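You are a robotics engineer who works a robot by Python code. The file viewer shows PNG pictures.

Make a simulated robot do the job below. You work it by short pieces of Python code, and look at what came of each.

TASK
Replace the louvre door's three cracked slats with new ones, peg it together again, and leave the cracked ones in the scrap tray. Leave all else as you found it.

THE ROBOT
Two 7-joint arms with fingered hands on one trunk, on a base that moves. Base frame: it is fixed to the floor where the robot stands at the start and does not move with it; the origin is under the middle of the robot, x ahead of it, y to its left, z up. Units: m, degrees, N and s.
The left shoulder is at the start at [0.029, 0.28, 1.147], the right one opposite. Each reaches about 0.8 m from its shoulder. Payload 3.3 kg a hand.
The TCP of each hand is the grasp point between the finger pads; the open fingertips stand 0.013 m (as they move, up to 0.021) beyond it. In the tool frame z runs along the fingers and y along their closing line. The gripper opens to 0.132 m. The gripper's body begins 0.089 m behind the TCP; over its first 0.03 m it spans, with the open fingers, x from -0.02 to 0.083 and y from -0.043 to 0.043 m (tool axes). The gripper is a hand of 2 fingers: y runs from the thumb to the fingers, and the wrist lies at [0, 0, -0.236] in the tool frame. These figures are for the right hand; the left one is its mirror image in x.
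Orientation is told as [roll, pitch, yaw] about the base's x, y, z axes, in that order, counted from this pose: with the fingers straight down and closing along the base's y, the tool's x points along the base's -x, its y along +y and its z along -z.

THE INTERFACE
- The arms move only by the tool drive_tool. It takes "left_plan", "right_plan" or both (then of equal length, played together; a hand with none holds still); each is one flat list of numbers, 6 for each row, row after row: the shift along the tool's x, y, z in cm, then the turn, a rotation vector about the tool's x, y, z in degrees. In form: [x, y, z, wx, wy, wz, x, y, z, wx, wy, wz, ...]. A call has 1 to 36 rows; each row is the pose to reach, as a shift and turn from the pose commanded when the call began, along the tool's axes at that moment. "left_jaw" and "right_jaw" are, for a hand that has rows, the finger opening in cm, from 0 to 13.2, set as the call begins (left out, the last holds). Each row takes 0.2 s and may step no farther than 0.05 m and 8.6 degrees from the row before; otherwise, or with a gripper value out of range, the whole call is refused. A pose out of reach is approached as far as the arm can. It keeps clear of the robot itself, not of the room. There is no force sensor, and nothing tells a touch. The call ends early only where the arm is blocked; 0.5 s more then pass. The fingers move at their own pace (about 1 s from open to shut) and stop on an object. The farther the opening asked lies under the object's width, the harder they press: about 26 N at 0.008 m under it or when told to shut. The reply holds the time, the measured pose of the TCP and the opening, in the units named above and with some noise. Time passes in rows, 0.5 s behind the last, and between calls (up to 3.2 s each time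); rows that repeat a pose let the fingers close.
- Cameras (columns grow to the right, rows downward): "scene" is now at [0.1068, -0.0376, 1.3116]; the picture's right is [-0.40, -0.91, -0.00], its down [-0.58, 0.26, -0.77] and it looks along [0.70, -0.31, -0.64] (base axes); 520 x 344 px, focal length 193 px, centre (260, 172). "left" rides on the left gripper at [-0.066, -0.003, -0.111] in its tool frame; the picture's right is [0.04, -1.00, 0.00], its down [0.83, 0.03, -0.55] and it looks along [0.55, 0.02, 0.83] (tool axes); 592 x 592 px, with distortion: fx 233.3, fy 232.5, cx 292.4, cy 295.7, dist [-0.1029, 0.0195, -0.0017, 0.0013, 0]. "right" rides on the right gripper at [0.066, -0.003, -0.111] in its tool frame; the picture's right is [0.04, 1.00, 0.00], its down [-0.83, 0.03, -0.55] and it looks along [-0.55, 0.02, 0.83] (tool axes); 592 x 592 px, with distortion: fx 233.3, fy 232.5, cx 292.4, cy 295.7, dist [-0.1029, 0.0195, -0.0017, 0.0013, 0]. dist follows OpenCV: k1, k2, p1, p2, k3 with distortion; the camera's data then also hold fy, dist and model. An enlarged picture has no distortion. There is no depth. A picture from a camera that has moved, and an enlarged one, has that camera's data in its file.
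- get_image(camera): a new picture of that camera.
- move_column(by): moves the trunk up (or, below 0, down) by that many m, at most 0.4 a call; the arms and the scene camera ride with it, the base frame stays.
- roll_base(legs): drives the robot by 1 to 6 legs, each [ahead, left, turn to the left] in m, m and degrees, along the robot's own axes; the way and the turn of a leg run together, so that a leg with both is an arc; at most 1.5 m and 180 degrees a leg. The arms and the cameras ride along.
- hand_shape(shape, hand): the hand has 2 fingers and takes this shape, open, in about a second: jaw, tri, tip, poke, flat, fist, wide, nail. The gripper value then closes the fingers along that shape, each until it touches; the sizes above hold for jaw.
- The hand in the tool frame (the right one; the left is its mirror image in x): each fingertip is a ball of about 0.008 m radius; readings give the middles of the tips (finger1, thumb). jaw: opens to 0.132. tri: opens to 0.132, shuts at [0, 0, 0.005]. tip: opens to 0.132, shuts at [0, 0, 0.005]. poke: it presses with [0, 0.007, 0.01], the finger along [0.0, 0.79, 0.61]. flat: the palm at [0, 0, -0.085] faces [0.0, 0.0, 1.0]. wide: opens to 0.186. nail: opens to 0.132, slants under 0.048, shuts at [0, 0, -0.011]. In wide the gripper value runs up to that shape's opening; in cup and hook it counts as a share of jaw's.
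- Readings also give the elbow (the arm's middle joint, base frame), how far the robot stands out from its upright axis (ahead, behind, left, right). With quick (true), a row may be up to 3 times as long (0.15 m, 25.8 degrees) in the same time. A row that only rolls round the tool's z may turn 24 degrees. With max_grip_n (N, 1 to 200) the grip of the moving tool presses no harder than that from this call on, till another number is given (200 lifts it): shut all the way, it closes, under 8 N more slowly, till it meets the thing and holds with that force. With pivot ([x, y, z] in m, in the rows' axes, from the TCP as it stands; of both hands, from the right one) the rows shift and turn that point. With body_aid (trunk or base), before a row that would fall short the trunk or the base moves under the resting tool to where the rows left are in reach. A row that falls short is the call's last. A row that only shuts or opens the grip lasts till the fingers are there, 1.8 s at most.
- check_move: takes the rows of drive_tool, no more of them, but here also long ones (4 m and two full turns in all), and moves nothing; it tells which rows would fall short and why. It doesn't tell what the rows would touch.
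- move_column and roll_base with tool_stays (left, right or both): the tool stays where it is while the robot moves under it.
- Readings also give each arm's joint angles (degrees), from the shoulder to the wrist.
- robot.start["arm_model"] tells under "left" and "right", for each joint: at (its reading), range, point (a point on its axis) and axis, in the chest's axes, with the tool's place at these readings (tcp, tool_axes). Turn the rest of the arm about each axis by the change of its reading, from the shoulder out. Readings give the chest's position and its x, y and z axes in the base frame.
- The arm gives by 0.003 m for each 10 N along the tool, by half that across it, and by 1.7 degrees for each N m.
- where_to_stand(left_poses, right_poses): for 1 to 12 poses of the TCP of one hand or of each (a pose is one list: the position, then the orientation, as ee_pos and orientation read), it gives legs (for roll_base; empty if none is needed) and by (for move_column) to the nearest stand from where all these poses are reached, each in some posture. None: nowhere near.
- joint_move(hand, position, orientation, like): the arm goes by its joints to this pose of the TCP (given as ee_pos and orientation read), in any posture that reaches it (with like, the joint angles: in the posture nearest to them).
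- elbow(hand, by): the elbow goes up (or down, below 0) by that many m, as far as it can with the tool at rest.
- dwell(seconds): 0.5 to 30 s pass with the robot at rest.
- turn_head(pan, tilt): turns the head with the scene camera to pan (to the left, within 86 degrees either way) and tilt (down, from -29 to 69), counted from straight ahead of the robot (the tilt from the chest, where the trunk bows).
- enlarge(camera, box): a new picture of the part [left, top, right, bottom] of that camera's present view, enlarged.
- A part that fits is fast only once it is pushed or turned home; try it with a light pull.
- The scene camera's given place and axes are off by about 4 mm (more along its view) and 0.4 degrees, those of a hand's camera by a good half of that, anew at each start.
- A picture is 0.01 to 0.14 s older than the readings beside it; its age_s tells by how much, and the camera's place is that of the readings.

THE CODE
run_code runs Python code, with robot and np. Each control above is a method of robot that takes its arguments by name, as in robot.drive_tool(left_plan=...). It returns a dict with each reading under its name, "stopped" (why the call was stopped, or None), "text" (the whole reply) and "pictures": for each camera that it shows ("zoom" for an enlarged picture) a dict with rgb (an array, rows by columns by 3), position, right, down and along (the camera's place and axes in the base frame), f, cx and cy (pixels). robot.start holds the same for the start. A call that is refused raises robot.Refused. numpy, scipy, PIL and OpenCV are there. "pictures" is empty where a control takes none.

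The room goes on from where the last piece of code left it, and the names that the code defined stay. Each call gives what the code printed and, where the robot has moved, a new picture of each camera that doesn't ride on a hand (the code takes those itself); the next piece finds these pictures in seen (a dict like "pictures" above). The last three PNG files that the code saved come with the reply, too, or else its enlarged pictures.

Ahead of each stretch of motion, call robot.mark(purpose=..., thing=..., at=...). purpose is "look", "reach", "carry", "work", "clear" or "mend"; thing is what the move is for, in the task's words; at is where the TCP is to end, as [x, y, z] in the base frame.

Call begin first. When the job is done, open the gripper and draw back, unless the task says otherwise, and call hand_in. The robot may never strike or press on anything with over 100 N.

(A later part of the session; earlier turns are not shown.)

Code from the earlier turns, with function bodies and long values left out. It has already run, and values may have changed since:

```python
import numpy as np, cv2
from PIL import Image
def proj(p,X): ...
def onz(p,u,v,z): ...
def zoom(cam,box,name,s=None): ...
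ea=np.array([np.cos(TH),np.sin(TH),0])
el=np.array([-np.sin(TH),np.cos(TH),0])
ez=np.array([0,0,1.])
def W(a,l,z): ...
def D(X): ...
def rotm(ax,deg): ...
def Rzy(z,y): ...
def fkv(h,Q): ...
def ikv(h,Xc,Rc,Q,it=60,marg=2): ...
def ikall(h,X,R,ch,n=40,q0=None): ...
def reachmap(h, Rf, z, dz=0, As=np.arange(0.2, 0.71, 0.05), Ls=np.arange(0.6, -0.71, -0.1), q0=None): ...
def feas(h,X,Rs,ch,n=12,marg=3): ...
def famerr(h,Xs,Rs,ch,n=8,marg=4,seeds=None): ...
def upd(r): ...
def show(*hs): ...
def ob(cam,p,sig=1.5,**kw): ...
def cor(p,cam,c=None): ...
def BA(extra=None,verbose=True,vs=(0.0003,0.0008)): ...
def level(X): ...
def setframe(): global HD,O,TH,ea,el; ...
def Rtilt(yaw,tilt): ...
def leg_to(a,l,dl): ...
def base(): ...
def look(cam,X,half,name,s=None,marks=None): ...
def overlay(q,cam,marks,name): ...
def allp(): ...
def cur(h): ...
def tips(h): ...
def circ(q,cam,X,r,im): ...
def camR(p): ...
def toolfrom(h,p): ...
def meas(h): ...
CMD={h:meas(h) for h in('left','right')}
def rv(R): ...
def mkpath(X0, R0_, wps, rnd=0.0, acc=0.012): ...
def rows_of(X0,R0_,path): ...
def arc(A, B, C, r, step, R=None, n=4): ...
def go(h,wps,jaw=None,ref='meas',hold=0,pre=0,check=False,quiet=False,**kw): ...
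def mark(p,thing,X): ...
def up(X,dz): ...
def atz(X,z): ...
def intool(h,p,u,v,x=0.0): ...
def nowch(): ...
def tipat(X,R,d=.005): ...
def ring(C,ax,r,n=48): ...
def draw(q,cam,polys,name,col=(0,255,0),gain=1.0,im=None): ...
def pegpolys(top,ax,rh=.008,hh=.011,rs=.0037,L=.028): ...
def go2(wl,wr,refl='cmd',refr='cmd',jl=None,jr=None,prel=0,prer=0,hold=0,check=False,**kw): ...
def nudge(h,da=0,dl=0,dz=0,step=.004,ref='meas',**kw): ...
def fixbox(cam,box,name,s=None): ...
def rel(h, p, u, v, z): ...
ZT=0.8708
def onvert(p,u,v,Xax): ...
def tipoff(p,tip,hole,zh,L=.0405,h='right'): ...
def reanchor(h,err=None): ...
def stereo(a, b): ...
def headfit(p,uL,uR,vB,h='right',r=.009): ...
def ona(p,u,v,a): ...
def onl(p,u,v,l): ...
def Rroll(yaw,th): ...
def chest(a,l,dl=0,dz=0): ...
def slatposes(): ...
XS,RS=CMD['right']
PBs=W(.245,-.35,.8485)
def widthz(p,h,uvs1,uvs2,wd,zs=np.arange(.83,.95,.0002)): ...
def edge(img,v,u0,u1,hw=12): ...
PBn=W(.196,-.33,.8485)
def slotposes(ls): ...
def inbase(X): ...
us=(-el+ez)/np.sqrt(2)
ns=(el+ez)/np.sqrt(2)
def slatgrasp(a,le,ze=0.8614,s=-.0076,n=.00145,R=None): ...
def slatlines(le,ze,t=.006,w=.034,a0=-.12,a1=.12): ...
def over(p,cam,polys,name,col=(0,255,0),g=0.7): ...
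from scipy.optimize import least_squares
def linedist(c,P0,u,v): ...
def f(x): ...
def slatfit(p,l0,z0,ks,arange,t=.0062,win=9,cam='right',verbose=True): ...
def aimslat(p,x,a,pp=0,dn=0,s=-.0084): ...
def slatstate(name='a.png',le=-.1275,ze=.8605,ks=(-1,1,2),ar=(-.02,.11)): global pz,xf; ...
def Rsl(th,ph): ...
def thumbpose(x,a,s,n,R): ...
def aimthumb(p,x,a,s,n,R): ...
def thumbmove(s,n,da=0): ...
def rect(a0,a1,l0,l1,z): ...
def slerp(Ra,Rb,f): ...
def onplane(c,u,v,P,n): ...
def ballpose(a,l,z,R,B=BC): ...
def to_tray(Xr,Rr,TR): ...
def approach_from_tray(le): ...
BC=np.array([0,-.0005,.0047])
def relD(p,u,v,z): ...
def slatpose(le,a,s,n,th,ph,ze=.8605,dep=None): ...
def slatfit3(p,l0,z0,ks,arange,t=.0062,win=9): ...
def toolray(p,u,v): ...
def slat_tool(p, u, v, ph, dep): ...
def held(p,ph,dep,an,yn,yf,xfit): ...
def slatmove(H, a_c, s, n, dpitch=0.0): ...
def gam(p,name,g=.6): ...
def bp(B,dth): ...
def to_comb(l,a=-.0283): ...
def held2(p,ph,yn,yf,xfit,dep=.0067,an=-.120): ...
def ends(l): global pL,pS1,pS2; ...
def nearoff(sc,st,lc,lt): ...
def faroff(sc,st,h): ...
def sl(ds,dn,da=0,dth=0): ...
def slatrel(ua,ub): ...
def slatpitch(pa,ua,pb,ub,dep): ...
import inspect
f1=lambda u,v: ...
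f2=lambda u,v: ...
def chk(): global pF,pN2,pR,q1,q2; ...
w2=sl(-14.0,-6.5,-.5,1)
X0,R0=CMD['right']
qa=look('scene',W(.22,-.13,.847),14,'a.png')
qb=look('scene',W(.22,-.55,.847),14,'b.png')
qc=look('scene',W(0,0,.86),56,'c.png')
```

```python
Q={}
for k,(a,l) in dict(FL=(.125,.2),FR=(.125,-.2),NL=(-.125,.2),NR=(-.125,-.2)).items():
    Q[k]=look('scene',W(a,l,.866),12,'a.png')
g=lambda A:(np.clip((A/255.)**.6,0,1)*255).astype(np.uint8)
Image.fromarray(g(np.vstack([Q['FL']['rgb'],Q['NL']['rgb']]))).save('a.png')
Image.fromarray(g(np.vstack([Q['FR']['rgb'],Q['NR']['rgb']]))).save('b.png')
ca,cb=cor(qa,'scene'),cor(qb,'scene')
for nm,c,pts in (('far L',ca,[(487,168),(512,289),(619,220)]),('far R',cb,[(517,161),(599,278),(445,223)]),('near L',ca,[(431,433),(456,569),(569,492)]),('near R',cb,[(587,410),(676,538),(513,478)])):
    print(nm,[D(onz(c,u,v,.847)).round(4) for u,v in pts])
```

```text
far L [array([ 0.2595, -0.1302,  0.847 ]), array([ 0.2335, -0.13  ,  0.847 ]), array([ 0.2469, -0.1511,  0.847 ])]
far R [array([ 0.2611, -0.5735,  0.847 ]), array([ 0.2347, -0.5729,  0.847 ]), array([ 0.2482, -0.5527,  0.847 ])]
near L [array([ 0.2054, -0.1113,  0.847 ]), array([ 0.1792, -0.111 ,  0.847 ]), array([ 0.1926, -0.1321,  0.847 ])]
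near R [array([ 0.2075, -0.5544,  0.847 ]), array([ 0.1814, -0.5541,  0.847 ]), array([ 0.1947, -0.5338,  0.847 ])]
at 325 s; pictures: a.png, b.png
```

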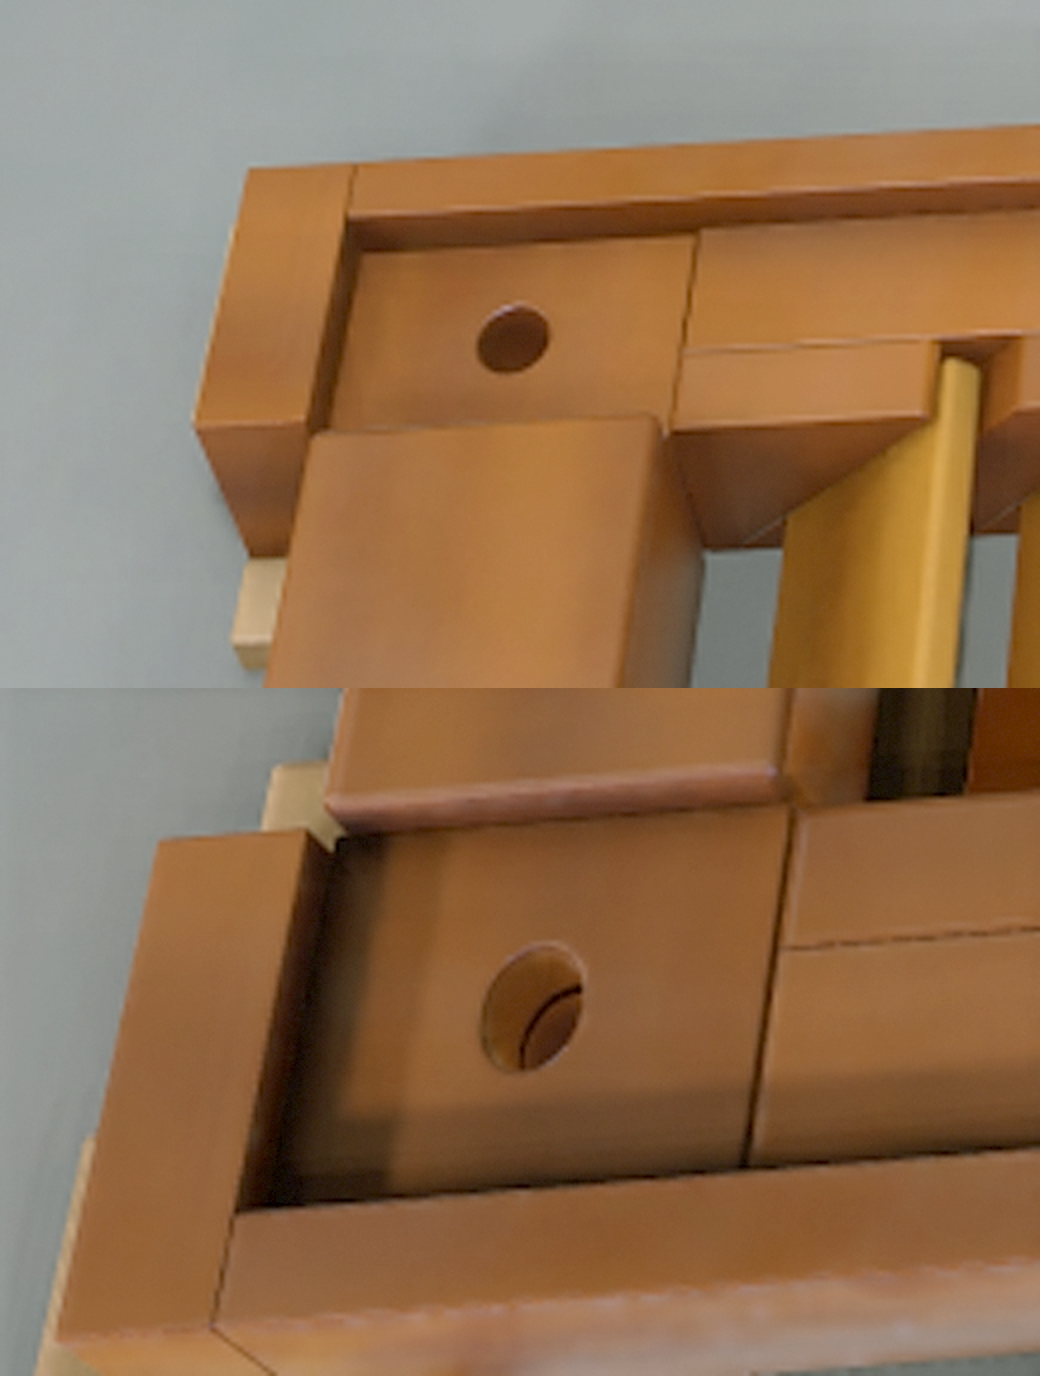

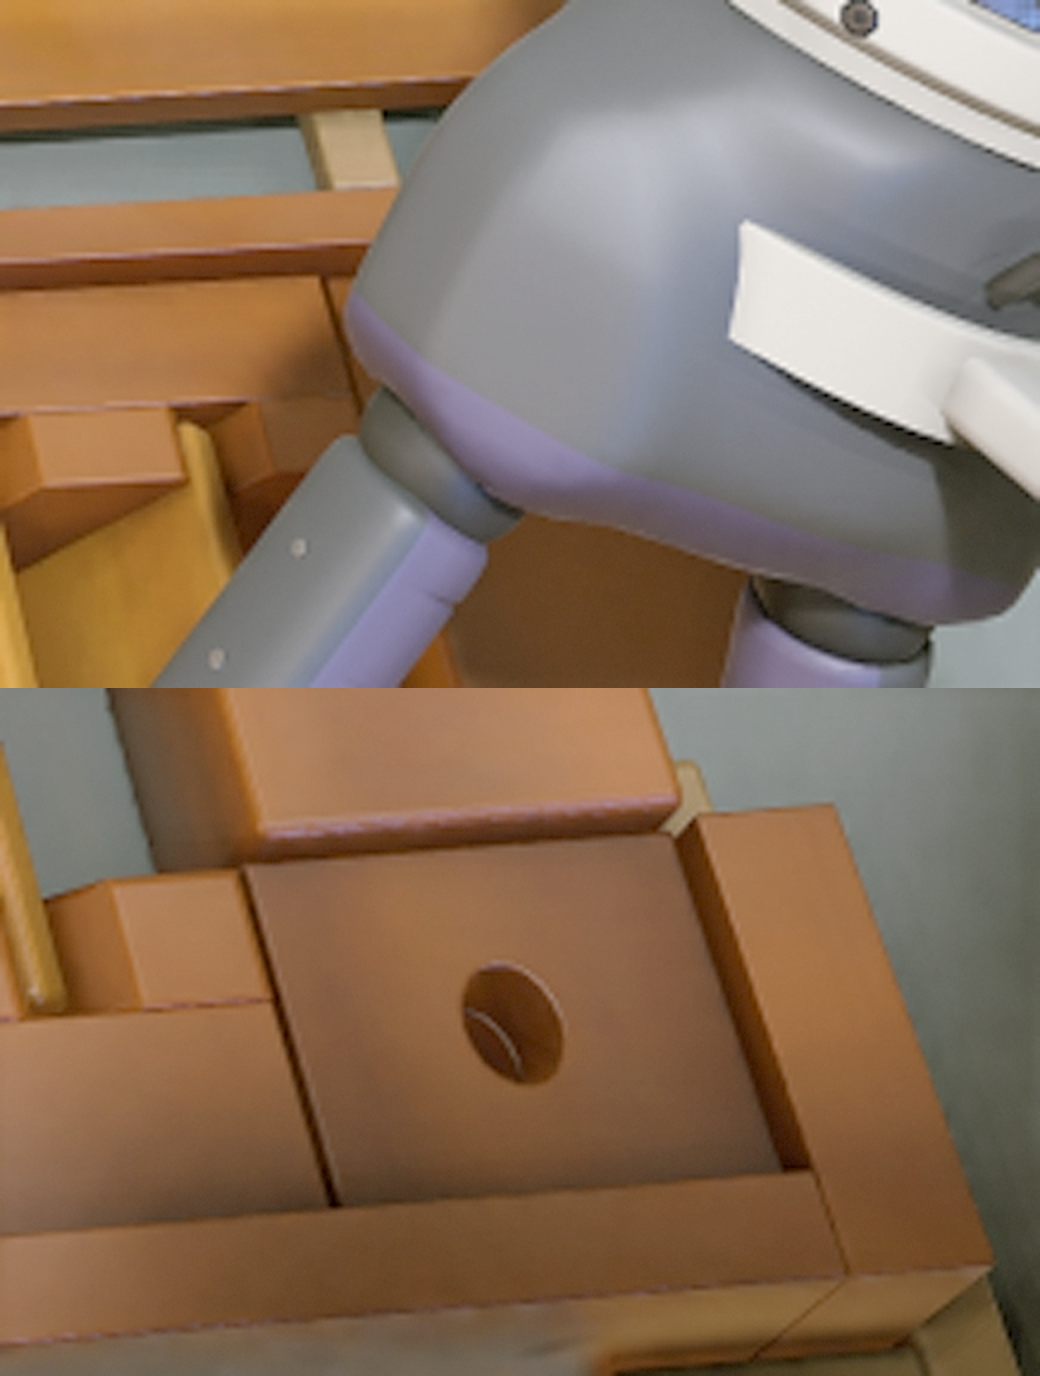

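```python
def pz(k,pts,z,off=0):
    c=cor(Q[k],'scene'); return [D(onz(c,u,v-off,z))[:2].round(4) for u,v in pts]
print('FL block/lip corner, block inner end, rail corners',pz('FL',[(347,219),(308,425),(314,433),(660,417),(1030,182)],ZT),'hole',pz('FL',[(513,338)],.8635))
print('NL',pz('NL',[(236,1212),(306,829),(325,806),(782,772),(1030,1149)],ZT,688),'hole',pz('NL',[(535,1006)],.8635,688))
print('NR',pz('NR',[(812,1167),(697,815),(680,800),(260,830),(10,1235)],ZT,688),'hole',pz('NR',[(513,1022)],.8635,688))
print('FR lip',pz('FR',[(10,264),(360,246)],ZT))
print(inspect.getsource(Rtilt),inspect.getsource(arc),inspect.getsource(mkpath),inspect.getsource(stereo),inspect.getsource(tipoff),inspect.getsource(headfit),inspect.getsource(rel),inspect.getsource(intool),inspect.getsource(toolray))
```

```text
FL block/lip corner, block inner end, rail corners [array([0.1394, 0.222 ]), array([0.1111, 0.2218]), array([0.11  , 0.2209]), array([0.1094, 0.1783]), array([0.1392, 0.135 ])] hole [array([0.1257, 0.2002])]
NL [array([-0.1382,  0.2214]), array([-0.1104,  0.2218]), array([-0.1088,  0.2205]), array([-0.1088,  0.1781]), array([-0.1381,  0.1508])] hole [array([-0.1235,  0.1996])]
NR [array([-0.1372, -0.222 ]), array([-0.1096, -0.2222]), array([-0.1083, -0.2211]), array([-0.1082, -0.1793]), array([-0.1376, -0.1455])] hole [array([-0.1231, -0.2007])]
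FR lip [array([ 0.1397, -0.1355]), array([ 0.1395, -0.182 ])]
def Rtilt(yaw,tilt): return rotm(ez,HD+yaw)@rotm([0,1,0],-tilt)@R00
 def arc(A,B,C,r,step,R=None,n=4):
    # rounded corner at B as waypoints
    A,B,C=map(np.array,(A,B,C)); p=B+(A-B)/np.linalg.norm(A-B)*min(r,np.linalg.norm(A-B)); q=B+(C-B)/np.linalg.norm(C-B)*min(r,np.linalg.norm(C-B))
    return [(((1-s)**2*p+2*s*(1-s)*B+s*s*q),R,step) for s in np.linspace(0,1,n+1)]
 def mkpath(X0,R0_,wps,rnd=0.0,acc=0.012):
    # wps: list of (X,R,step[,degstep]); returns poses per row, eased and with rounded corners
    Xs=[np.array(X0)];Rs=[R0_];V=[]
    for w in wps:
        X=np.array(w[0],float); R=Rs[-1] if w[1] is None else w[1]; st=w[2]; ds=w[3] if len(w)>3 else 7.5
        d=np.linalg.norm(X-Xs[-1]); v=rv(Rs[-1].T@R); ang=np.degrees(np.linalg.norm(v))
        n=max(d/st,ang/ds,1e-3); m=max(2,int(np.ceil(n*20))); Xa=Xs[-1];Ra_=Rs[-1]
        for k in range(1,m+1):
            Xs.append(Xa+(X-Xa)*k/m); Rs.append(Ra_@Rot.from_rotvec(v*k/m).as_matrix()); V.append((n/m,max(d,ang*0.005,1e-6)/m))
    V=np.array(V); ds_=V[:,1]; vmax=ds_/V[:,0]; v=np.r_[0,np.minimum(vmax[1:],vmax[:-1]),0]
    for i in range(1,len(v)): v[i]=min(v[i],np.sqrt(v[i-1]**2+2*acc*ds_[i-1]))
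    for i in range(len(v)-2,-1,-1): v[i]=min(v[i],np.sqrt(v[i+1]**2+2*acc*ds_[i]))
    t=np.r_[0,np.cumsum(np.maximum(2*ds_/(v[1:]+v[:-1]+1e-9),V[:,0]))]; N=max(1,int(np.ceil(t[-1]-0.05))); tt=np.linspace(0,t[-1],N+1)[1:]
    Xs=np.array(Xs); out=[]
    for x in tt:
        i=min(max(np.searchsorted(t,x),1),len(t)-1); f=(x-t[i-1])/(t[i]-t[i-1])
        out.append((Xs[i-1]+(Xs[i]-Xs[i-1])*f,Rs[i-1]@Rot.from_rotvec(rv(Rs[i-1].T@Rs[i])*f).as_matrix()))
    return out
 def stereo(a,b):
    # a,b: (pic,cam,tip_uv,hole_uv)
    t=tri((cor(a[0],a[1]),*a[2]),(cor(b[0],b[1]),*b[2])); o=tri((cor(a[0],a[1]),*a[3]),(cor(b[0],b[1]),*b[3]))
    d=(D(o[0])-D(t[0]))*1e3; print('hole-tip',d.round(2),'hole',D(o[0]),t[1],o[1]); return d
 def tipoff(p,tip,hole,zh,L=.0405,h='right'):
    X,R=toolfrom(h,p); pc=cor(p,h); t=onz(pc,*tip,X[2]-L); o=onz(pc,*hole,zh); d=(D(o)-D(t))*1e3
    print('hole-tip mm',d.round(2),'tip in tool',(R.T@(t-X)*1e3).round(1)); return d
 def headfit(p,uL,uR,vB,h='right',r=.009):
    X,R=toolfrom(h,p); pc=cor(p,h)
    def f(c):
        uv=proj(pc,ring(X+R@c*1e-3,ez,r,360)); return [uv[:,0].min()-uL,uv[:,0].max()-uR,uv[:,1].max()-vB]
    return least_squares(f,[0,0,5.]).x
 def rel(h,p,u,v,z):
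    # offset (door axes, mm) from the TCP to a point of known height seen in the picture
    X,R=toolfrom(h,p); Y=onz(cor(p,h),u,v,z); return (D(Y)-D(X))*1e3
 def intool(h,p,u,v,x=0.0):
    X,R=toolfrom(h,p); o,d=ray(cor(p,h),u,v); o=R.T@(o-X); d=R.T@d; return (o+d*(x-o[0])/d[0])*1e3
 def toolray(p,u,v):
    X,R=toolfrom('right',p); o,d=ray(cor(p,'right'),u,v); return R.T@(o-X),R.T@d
at 325 s; pictures: none, as the robot has not moved
```

```python
X0,R0=CMD['right']
GN=W(.1945,-.3275,.8485)
RSn=rotm(ez,.25)@RS
wpA=[(X0+.012*us+.012*ez,R0,.012),(X0+.015*us+.05*ez+.02*ea,slerp(R0,RSn,.12),.025),(W(.13,-.27,.955),slerp(R0,RSn,.7),.04),(up(GN,.06),RSn,.03),(up(GN,.027),RSn,.015)]
go('right',wpA,ref='cmd',check=True)
def strippose(side,dl=.004,dz=0,da=0,rho=14,pit=0,yaw=0):
    # side +1 far, -1 near; returns TCP pose with the pinch centre at the seat
    a=.1242 if side>0 else -.1231
    R=rotm(ez,yaw)@rotm(ea,pit)@rotm(el,-side*rho)@RS
    return W(a+da,dl,.8742+dz)-R@BC,R
PN,RN=strippose(-1); print(D(PN),(RN@[0,1,0])@ez,(RN@[0,1,0])@ea)
wpB=[(GN,RSn,.02),(up(GN,.07),RSn,.03),(W(.12,-.08,.935),RSn,.04),(W(-.02,.004,.935),slerp(RSn,RN,.5),.04),(up(PN,.05),RN,.03),(PN,RN,.02)]
go('right',wpA+wpB,ref='cmd',check=True)
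```

```text
19 every row is in reach
right fingertips at the last pose, as now bent (base frame): [[0.939, -0.536, 0.869], [0.963, -0.532, 0.87]]
[-0.1224  0.004   0.8789] 0.24192189559966776 -0.9702957262759969
40 every row is in reach
right fingertips at the last pose, as now bent (base frame): [[0.579, -0.251, 0.875], [0.602, -0.248, 0.87]]
at 325 s; pictures: scene
```

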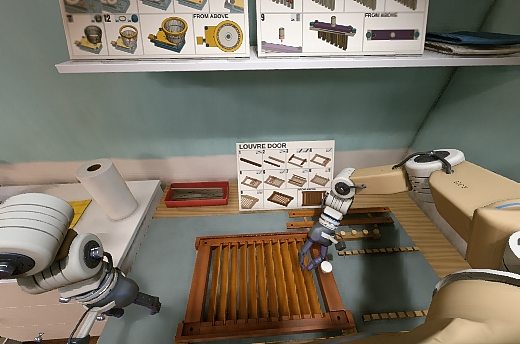

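```python
mark('clear','new slat',wpA[1][0])
r=go('right',wpA[:2],ref='cmd',quiet=True)
mark('reach','cover strip',GN)
r=go('right',wpA[2:],ref='cmd',jaw=3.6,hold=2,max_grip_n=200)
p=robot.get_image(camera='right')['pictures']['right']; Image.fromarray(p['rgb']).save('a.png')
pz_=zoom('right',[202,170,382,350],'b.png'); gam(pz_,'b.png')
```

```text
right at [ 0.1948 -0.3303  0.874 ] err mm [ 0.3 -2.8 -1.5] deg [ 0.14 -0.06  0.09] grip 0.0358 q [  80   52 -122   60  -51   13  -55] t 330.2
at 330 s; pictures: scene, a.png, b.png
```

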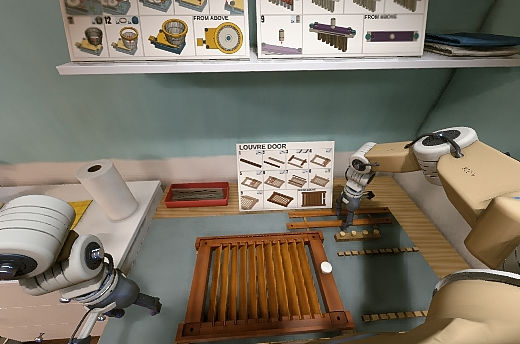

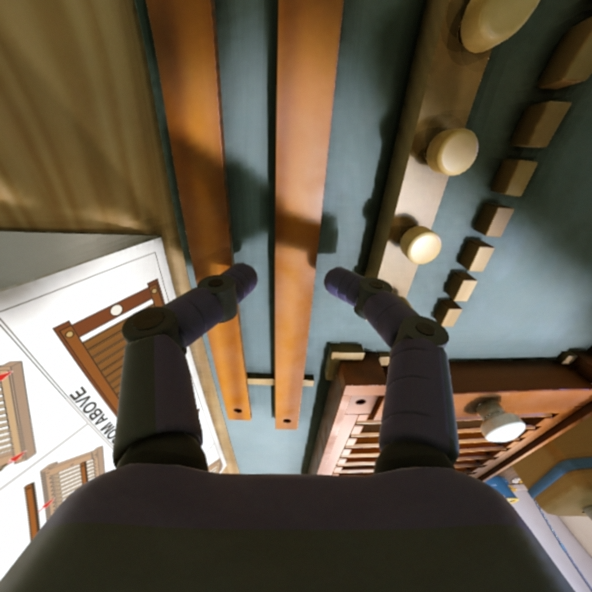

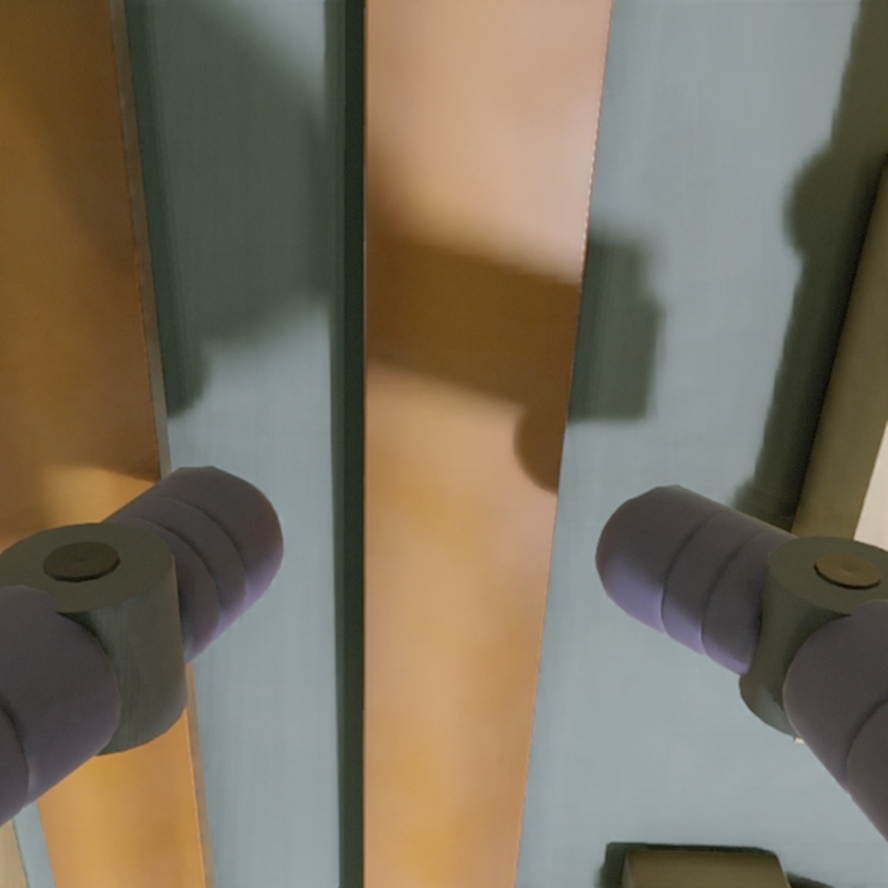

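```python
X,R=toolfrom('right',pz_); print(D(X))
for z in (.846,.847,.848):
    L1,L2,R1,R2=[rel('right',pz_,u,v,z) for u,v in ((365,20),(364,880),(609,20),(516,880))]
    print(z,L1.round(1),L2.round(1),R1.round(1),R2.round(1),'w',(L1[0]-R1[0]).round(2),(L2[0]-R2[0]).round(2),'c',((L1[0]+R1[0])/2).round(2),((L2[0]+R2[0])/2).round(2))
print('tips',intool('right',pz_,283,540).round(1),intool('right',pz_,596,560).round(1))
ph1=look('right',W(.1926,-.1321,.847),25,'a.png'); gam(ph1,'a.png')
qs=look('scene',W(.1945,-.3275,.86),12,'b.png'); gam(qs,'b.png')
```

```text
[ 0.1948 -0.3303  0.874 ]
0.846 [ 10.2 -51.8 -28. ] [  9.6  81.6 -28. ] [-16.2 -53.  -28. ] [-17.1  80.3 -28. ] w 26.43 26.7 c -2.97 -3.78
0.847 [ 10.2 -51.8 -27. ] [  9.5  80.5 -27. ] [-16.  -53.1 -27. ] [-17.   79.2 -27. ] w 26.23 26.5 c -2.93 -3.74
0.848 [ 10.1 -51.9 -26. ] [  9.5  79.4 -26. ] [-15.9 -53.2 -26. ] [-16.9  78.2 -26. ] w 26.04 26.31 c -2.9 -3.7
tips [  0.  -18.    4.8] [ 0.  18.5  2.7]
at 330 s; pictures: a.png, b.png
```

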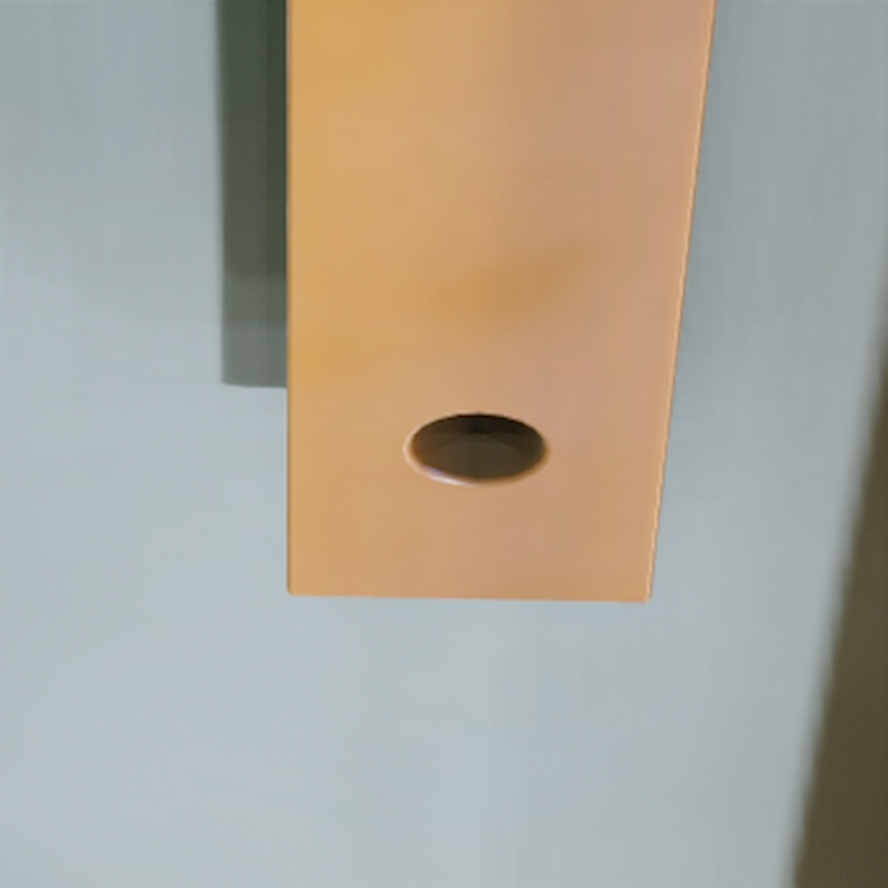

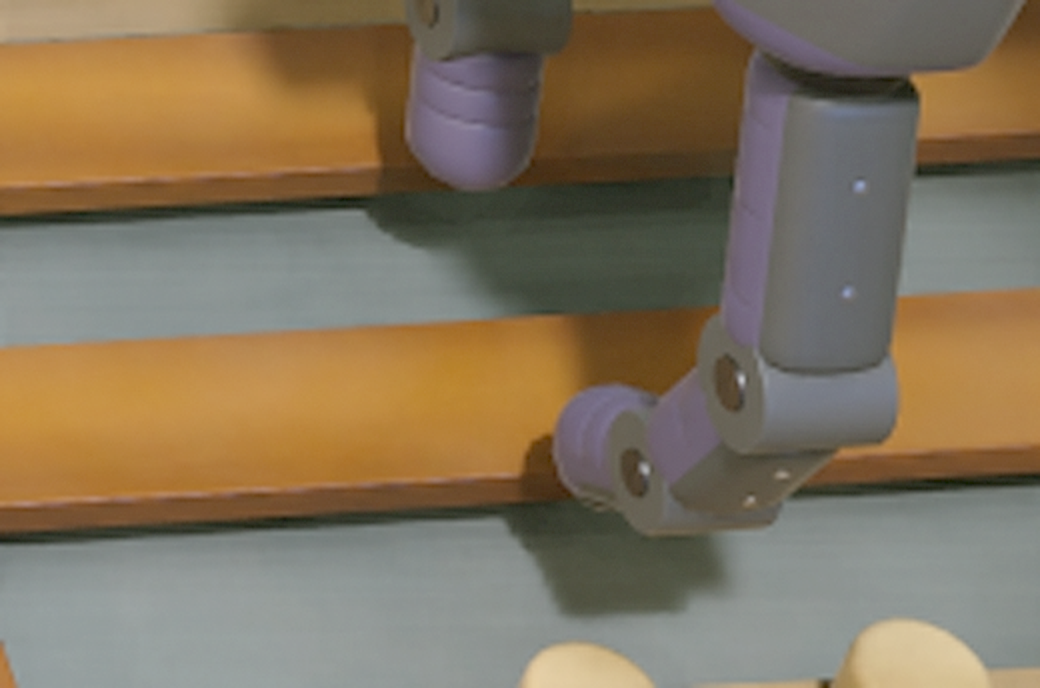

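```python
print('hole rel',rel('right',ph1,477,448,.847).round(1))
GN=W(.1917,-.3275,.849)
mark('reach','cover strip',GN)
r=go('right',[(up(GN,.014),RSn,.012),(GN,RSn,.007)],ref='cmd',hold=1)
pz_=zoom('right',[202,170,382,350],'a.png'); gam(pz_,'a.png')
qs=look('scene',W(.1945,-.3275,.85),12,'b.png'); gam(qs,'b.png')
```

```text
hole rel [ -4.3 199.8 -27. ]
right at [ 0.1925 -0.3275  0.8468] err mm [ 0.8 -0.  -2.2] deg [ 0.13 -0.05  0.07] grip 0.036 q [  75   49 -122   55  -47   14  -55] t 331.3
at 331 s; pictures: scene, a.png, b.png
```

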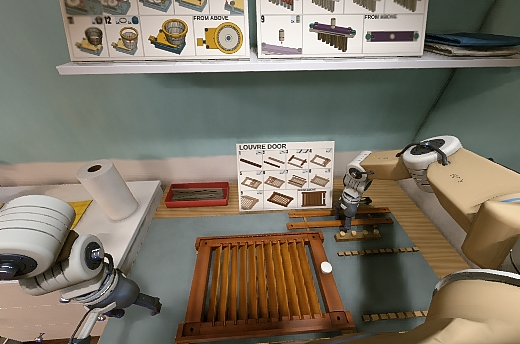

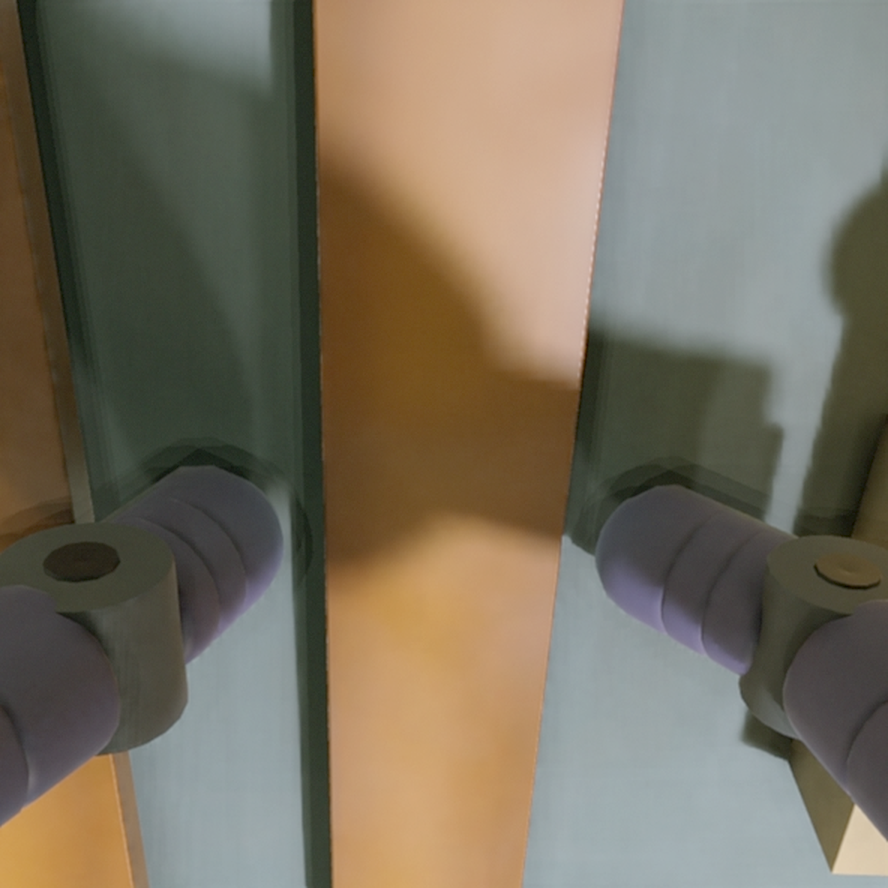

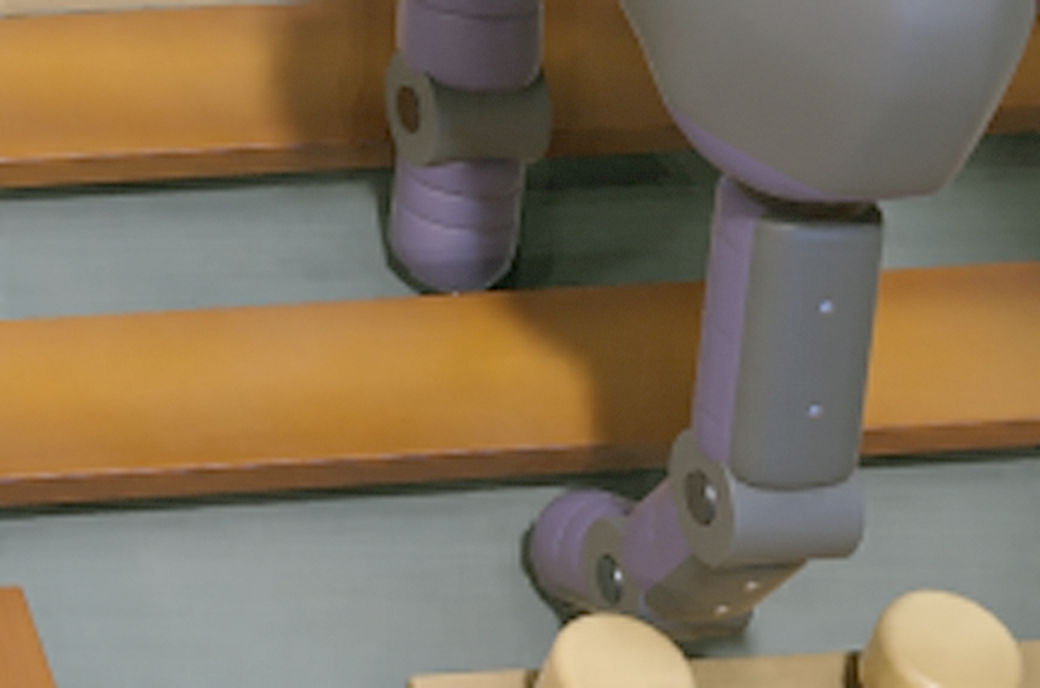

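```python
X,R=toolfrom('right',pz_)
for dz in (0,1,2,3):
    z=X[2]-dz*1e-3
    L1,L2,R1,R2=[rel('right',pz_,u,v,z) for u,v in ((313,20),(331,880),(621,20),(523,880))]
    print(dz,'w',(L1[0]-R1[0]).round(2),(L2[0]-R2[0]).round(2),'c',((L1[0]+R1[0])/2).round(2),((L2[0]+R2[0])/2).round(2))
r=go('right',[],jaw=0,ref='cmd',hold=1,max_grip_n=18)
pg=zoom('right',[202,170,382,350],'a.png')
mark('carry','cover strip',PN)
r=go('right',[(up(GN,.006),RSn,.004),(up(GN,.022),RSn,.008)],ref='cmd',hold=1)
pz_=zoom('right',[202,170,382,350],'a.png'); gam(pz_,'a.png')
qa=look('scene',W(.193,-.13,.868),14,'b.png'); qb=look('scene',W(.193,-.55,.868),14,'b.png')
Image.fromarray(g(np.vstack([qa['rgb'],qb['rgb']]))).save('b.png')
ph1=look('right',W(.1926,-.1321,.869),25,'c.png'); gam(ph1,'c.png')
```

```text
0 w 26.46 26.75 c -0.25 -0.77
1 w 26.71 27.0 c -0.27 -0.8
2 w 26.95 27.25 c -0.29 -0.82
3 w 27.2 27.5 c -0.31 -0.85
right at [ 0.1928 -0.3274  0.8469] err mm [ 1.1  0.1 -2.1] deg [ 0.15 -0.12  0.06] grip 0.0223 q [  75   49 -122   55  -47   14  -55] t 332.6
right at [ 0.1924 -0.3267  0.87  ] err mm [ 0.7  0.8 -1. ] deg [ 0.15 -0.17 -0.01] grip 0.0223 q [  79   52 -121   61  -51   12  -54] t 333.9
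at 334 s; pictures: scene, a.png, b.png, c.png
```

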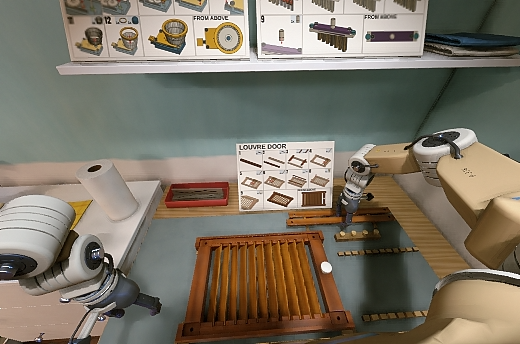

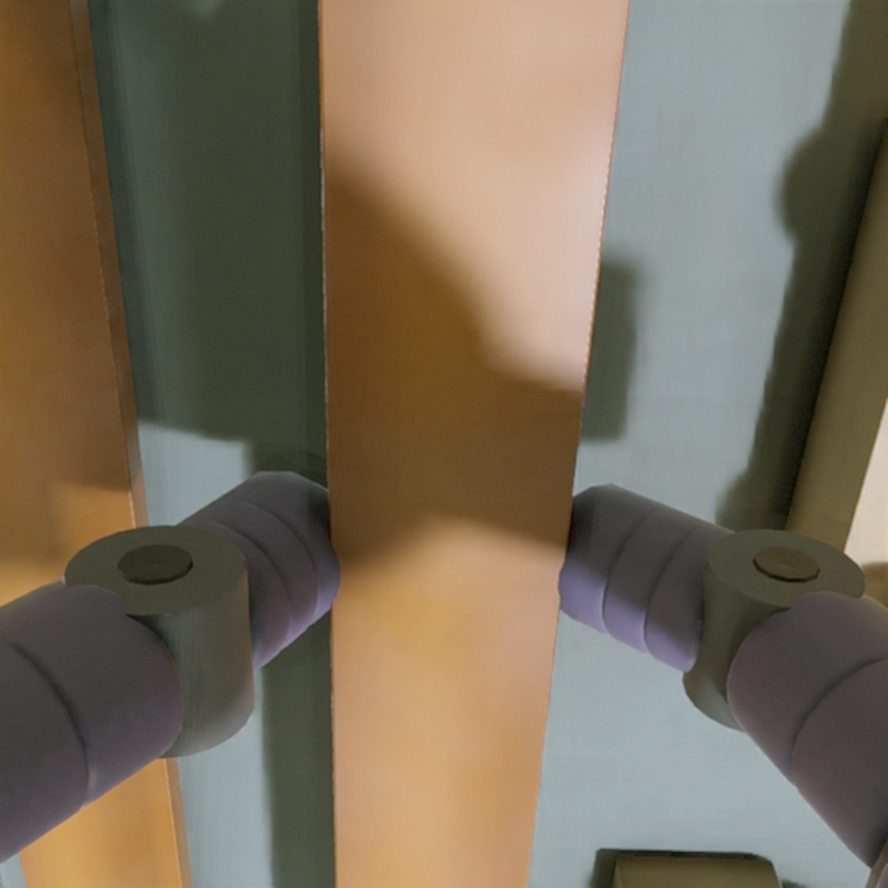

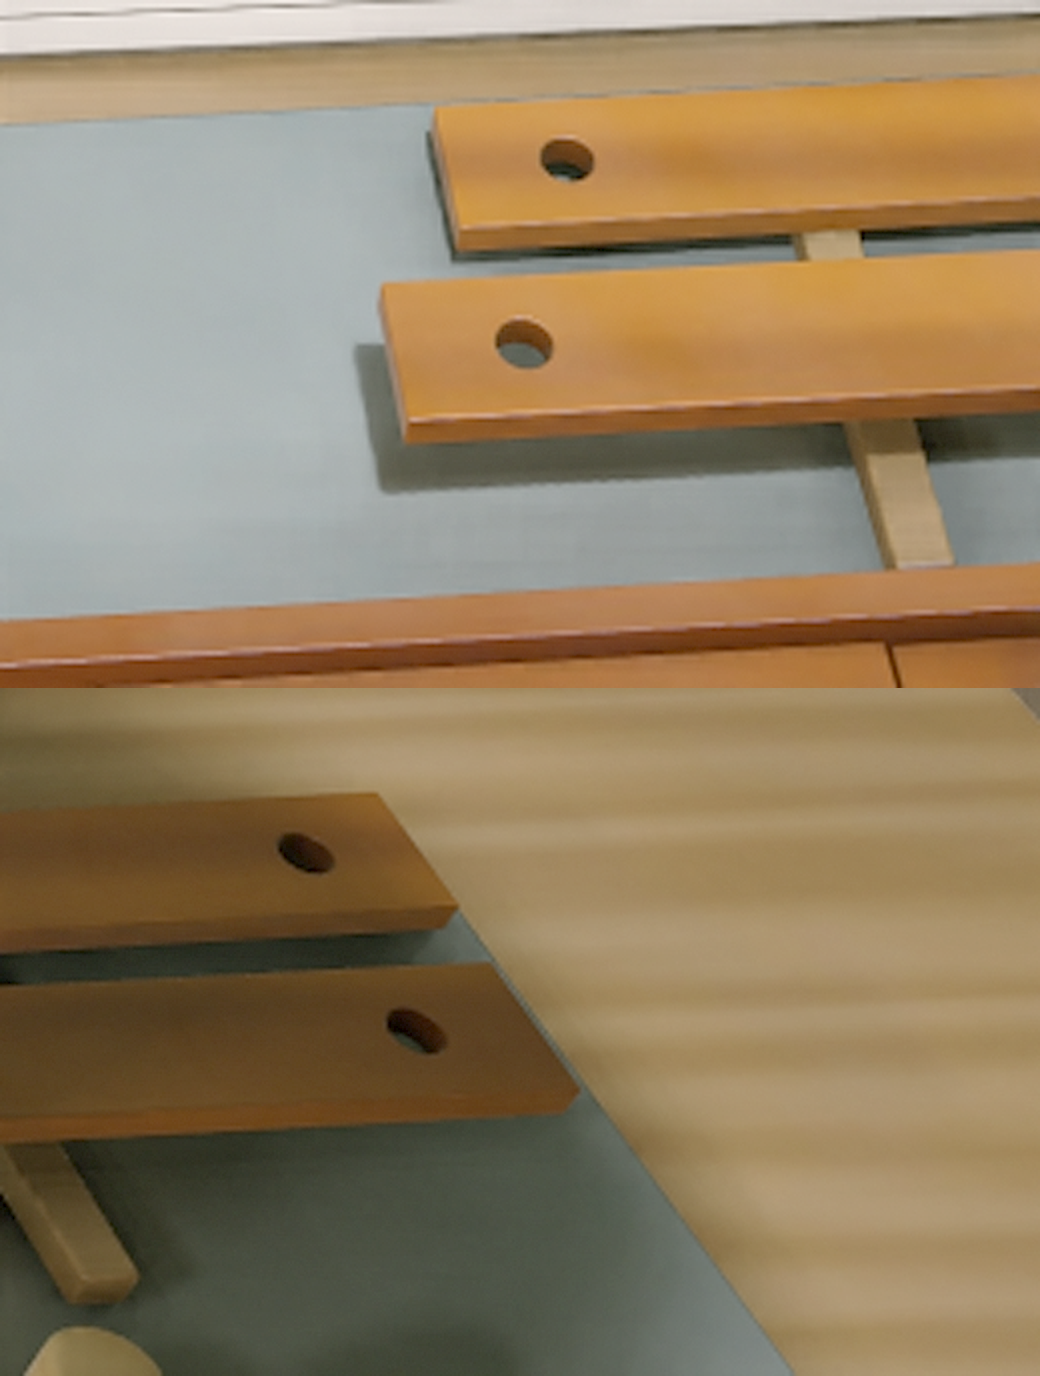

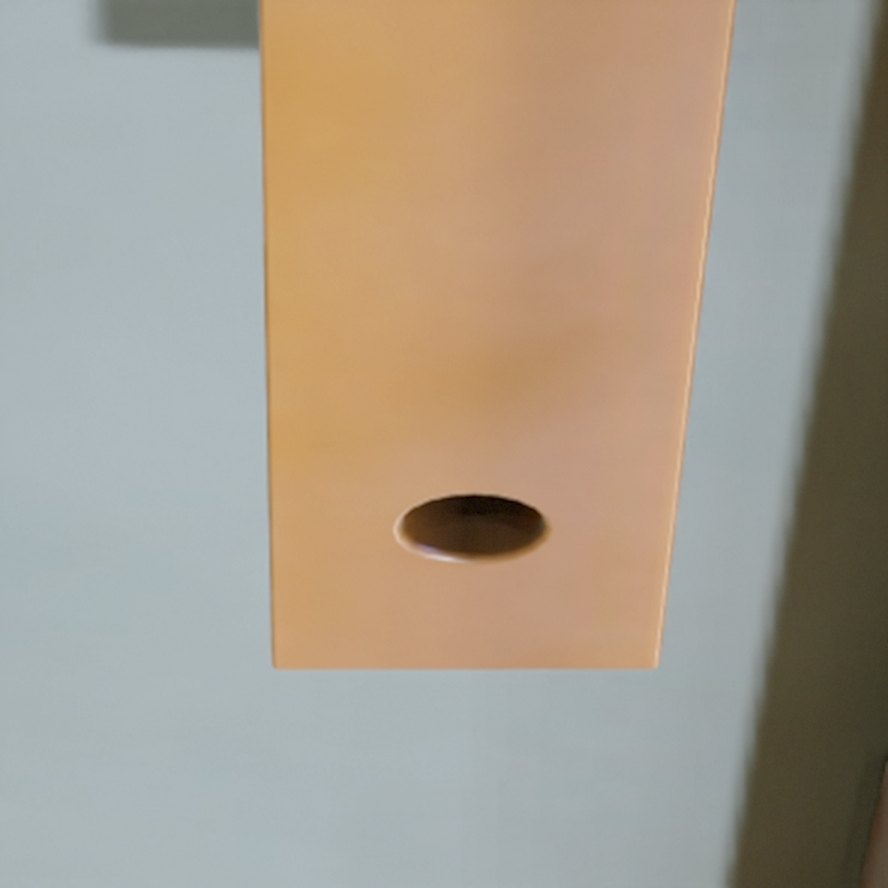

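```python
SL,SW,STH=.4428,.0264,.007
def spts(x):
    R=rotm(ez,x[3])@rotm(ea,x[4])@rotm(el,x[5]); C=W(*x[:3])
    return lambda a,l,z=0: C+R@(a*ea+l*el+z*ez)
def fit_scene(obs,x0,fixz=None,roll=0):
    def f(x):
        P=spts(x); o=[]
        for c,(a,l,z),uv in obs: o+=list(proj(c,P(a,l,z))[0]-np.array(uv))
        return o+[(x[5]-roll)*3]+([] if fixz is None else [(x[2]-fixz)*1e4])
    s=least_squares(f,x0,x_scale=[.001]*3+[.2]*3); print('centre',s.x[:3].round(4),'yaw,pitch,roll',s.x[3:].round(2),'rms',np.sqrt(np.mean(s.fun**2)).round(2)); return s.x
ca,cb=cor(qa,'scene'),cor(qb,'scene'); h=SW/2; L=SL/2
obs=[(ca,(h,L,0),(382,283)),(ca,(-h,L,0),(408,420)),(ca,(0,.2008,0),(524,342)),(cb,(h,-L,0),(492,962-688)),(cb,(-h,-L,0),(580,1091-688)),(cb,(0,-.2008,0),(416,1030-688))]
x=fit_scene(obs,[.193,-.333,.869,0,0,0])
x=fit_scene(obs,[.193,-.333,.869,0,0,0],fixz=.869)
X,R=toolfrom('right',ph1)
for z in (.867,.869,.871,.873):
    a_,b_,c_=[rel('right',ph1,u,v,z) for u,v in ((273,667),(657,667),(472,526))]; print(z,a_.round(1),b_.round(1),c_.round(1),np.linalg.norm(a_-b_).round(2))
L1,L2,R1,R2=[rel('right',pz_,u,v,.870) for u,v in ((319,20),(335,880),(628,20),(527,880))]
print(L1,R1,L2,R2,'w',(L1[0]-R1[0]).round(2),(L2[0]-R2[0]).round(2),'c',((L1[0]+R1[0])/2).round(2),((L2[0]+R2[0])/2).round(2))
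```

```text
centre [ 0.1962 -0.3325  0.8658] yaw,pitch,roll [-0.29 -0.29 -0.34] rms 1.36
centre [ 0.1939 -0.3314  0.869 ] yaw,pitch,roll [ 0.07  0.23 -0.33] rms 1.38
0.867 [ 11.6 237.4  -3. ] [-16.2 236.   -3. ] [ -2.2 213.9  -3. ] 27.8
0.869 [ 11.4 231.9  -1. ] [-15.9 230.6  -1. ] [ -2.2 208.9  -1. ] 27.29
0.871 [ 11.2 226.5   1. ] [-15.6 225.1   1. ] [ -2.1 203.8   1. ] 26.79
0.873 [ 11. 221.   3.] [-15.2 219.7   3. ] [ -2.  198.8   3. ] 26.29
[ 12.3923 -54.2102  -0.0427] [-14.1653 -55.4468  -0.0427] [12.1316 51.612  -0.0427] [-14.6344  50.3282  -0.0427] w 26.56 26.77 c -0.89 -1.25
at 334 s; pictures: none, as the robot has not moved
```

```python
PN,RN=strippose(-1,dl=.003,da=.001,rho=15,pit=-.5,yaw=.13)
PH=up(PN,.008)
A_,B_,C_=up(GN,.075),W(.13,-.06,.935),W(-.04,.003,.93)
wpB=[(up(GN,.06)+.005*el,RSn,.025),(W(.18,-.27,.93),RSn,.035),(W(.10,-.08,.935),RSn,.045),(W(.03,-.015,.935),slerp(RSn,RN,.2),.045),(W(-.06,.003,.932),slerp(RSn,RN,.7),.04),(up(PN,.04)+.008*ea,RN,.025),(up(PN,.022),RN,.014),(PH,RN,.008)]
go('right',wpB,ref='cmd',check=True)
mark('carry','cover strip',PN)
r=go('right',wpB,ref='cmd',hold=2,max_grip_n=18)
print(r['stopped'], [w for w in ('reach','short') if w in r['text']])
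def pockets(side):
    global qL,qR,qH,qG
    a=side*.125
    qL=look('scene',W(a,.21,.872),12,'a.png'); qR=look('scene',W(a,-.21,.872),12,'a.png')
    Image.fromarray(g(np.vstack([qL['rgb'],qR['rgb']]))).save('a.png')
    qH=look('left',W(a,.215,.872),30 if side<0 else 18,'b.png'); gam(qH,'b.png')
    qG=look('right',W(a,.21,.872),22,'c.png'); gam(qG,'c.png')
pockets(-1)
```

```text
20 every row is in reach
right fingertips at the last pose, as now bent (base frame): [[0.572, -0.253, 0.885], [0.608, -0.248, 0.877]]
right at [-0.1205  0.0055  0.8866] err mm [ 0.9  2.4 -0.3] deg [-0.03  0.04 -0.08] grip 0.0228 q [  72   12 -108  104  -68   -9   21] t 339.0
None []
at 339 s; pictures: scene, a.png, b.png, c.png
```

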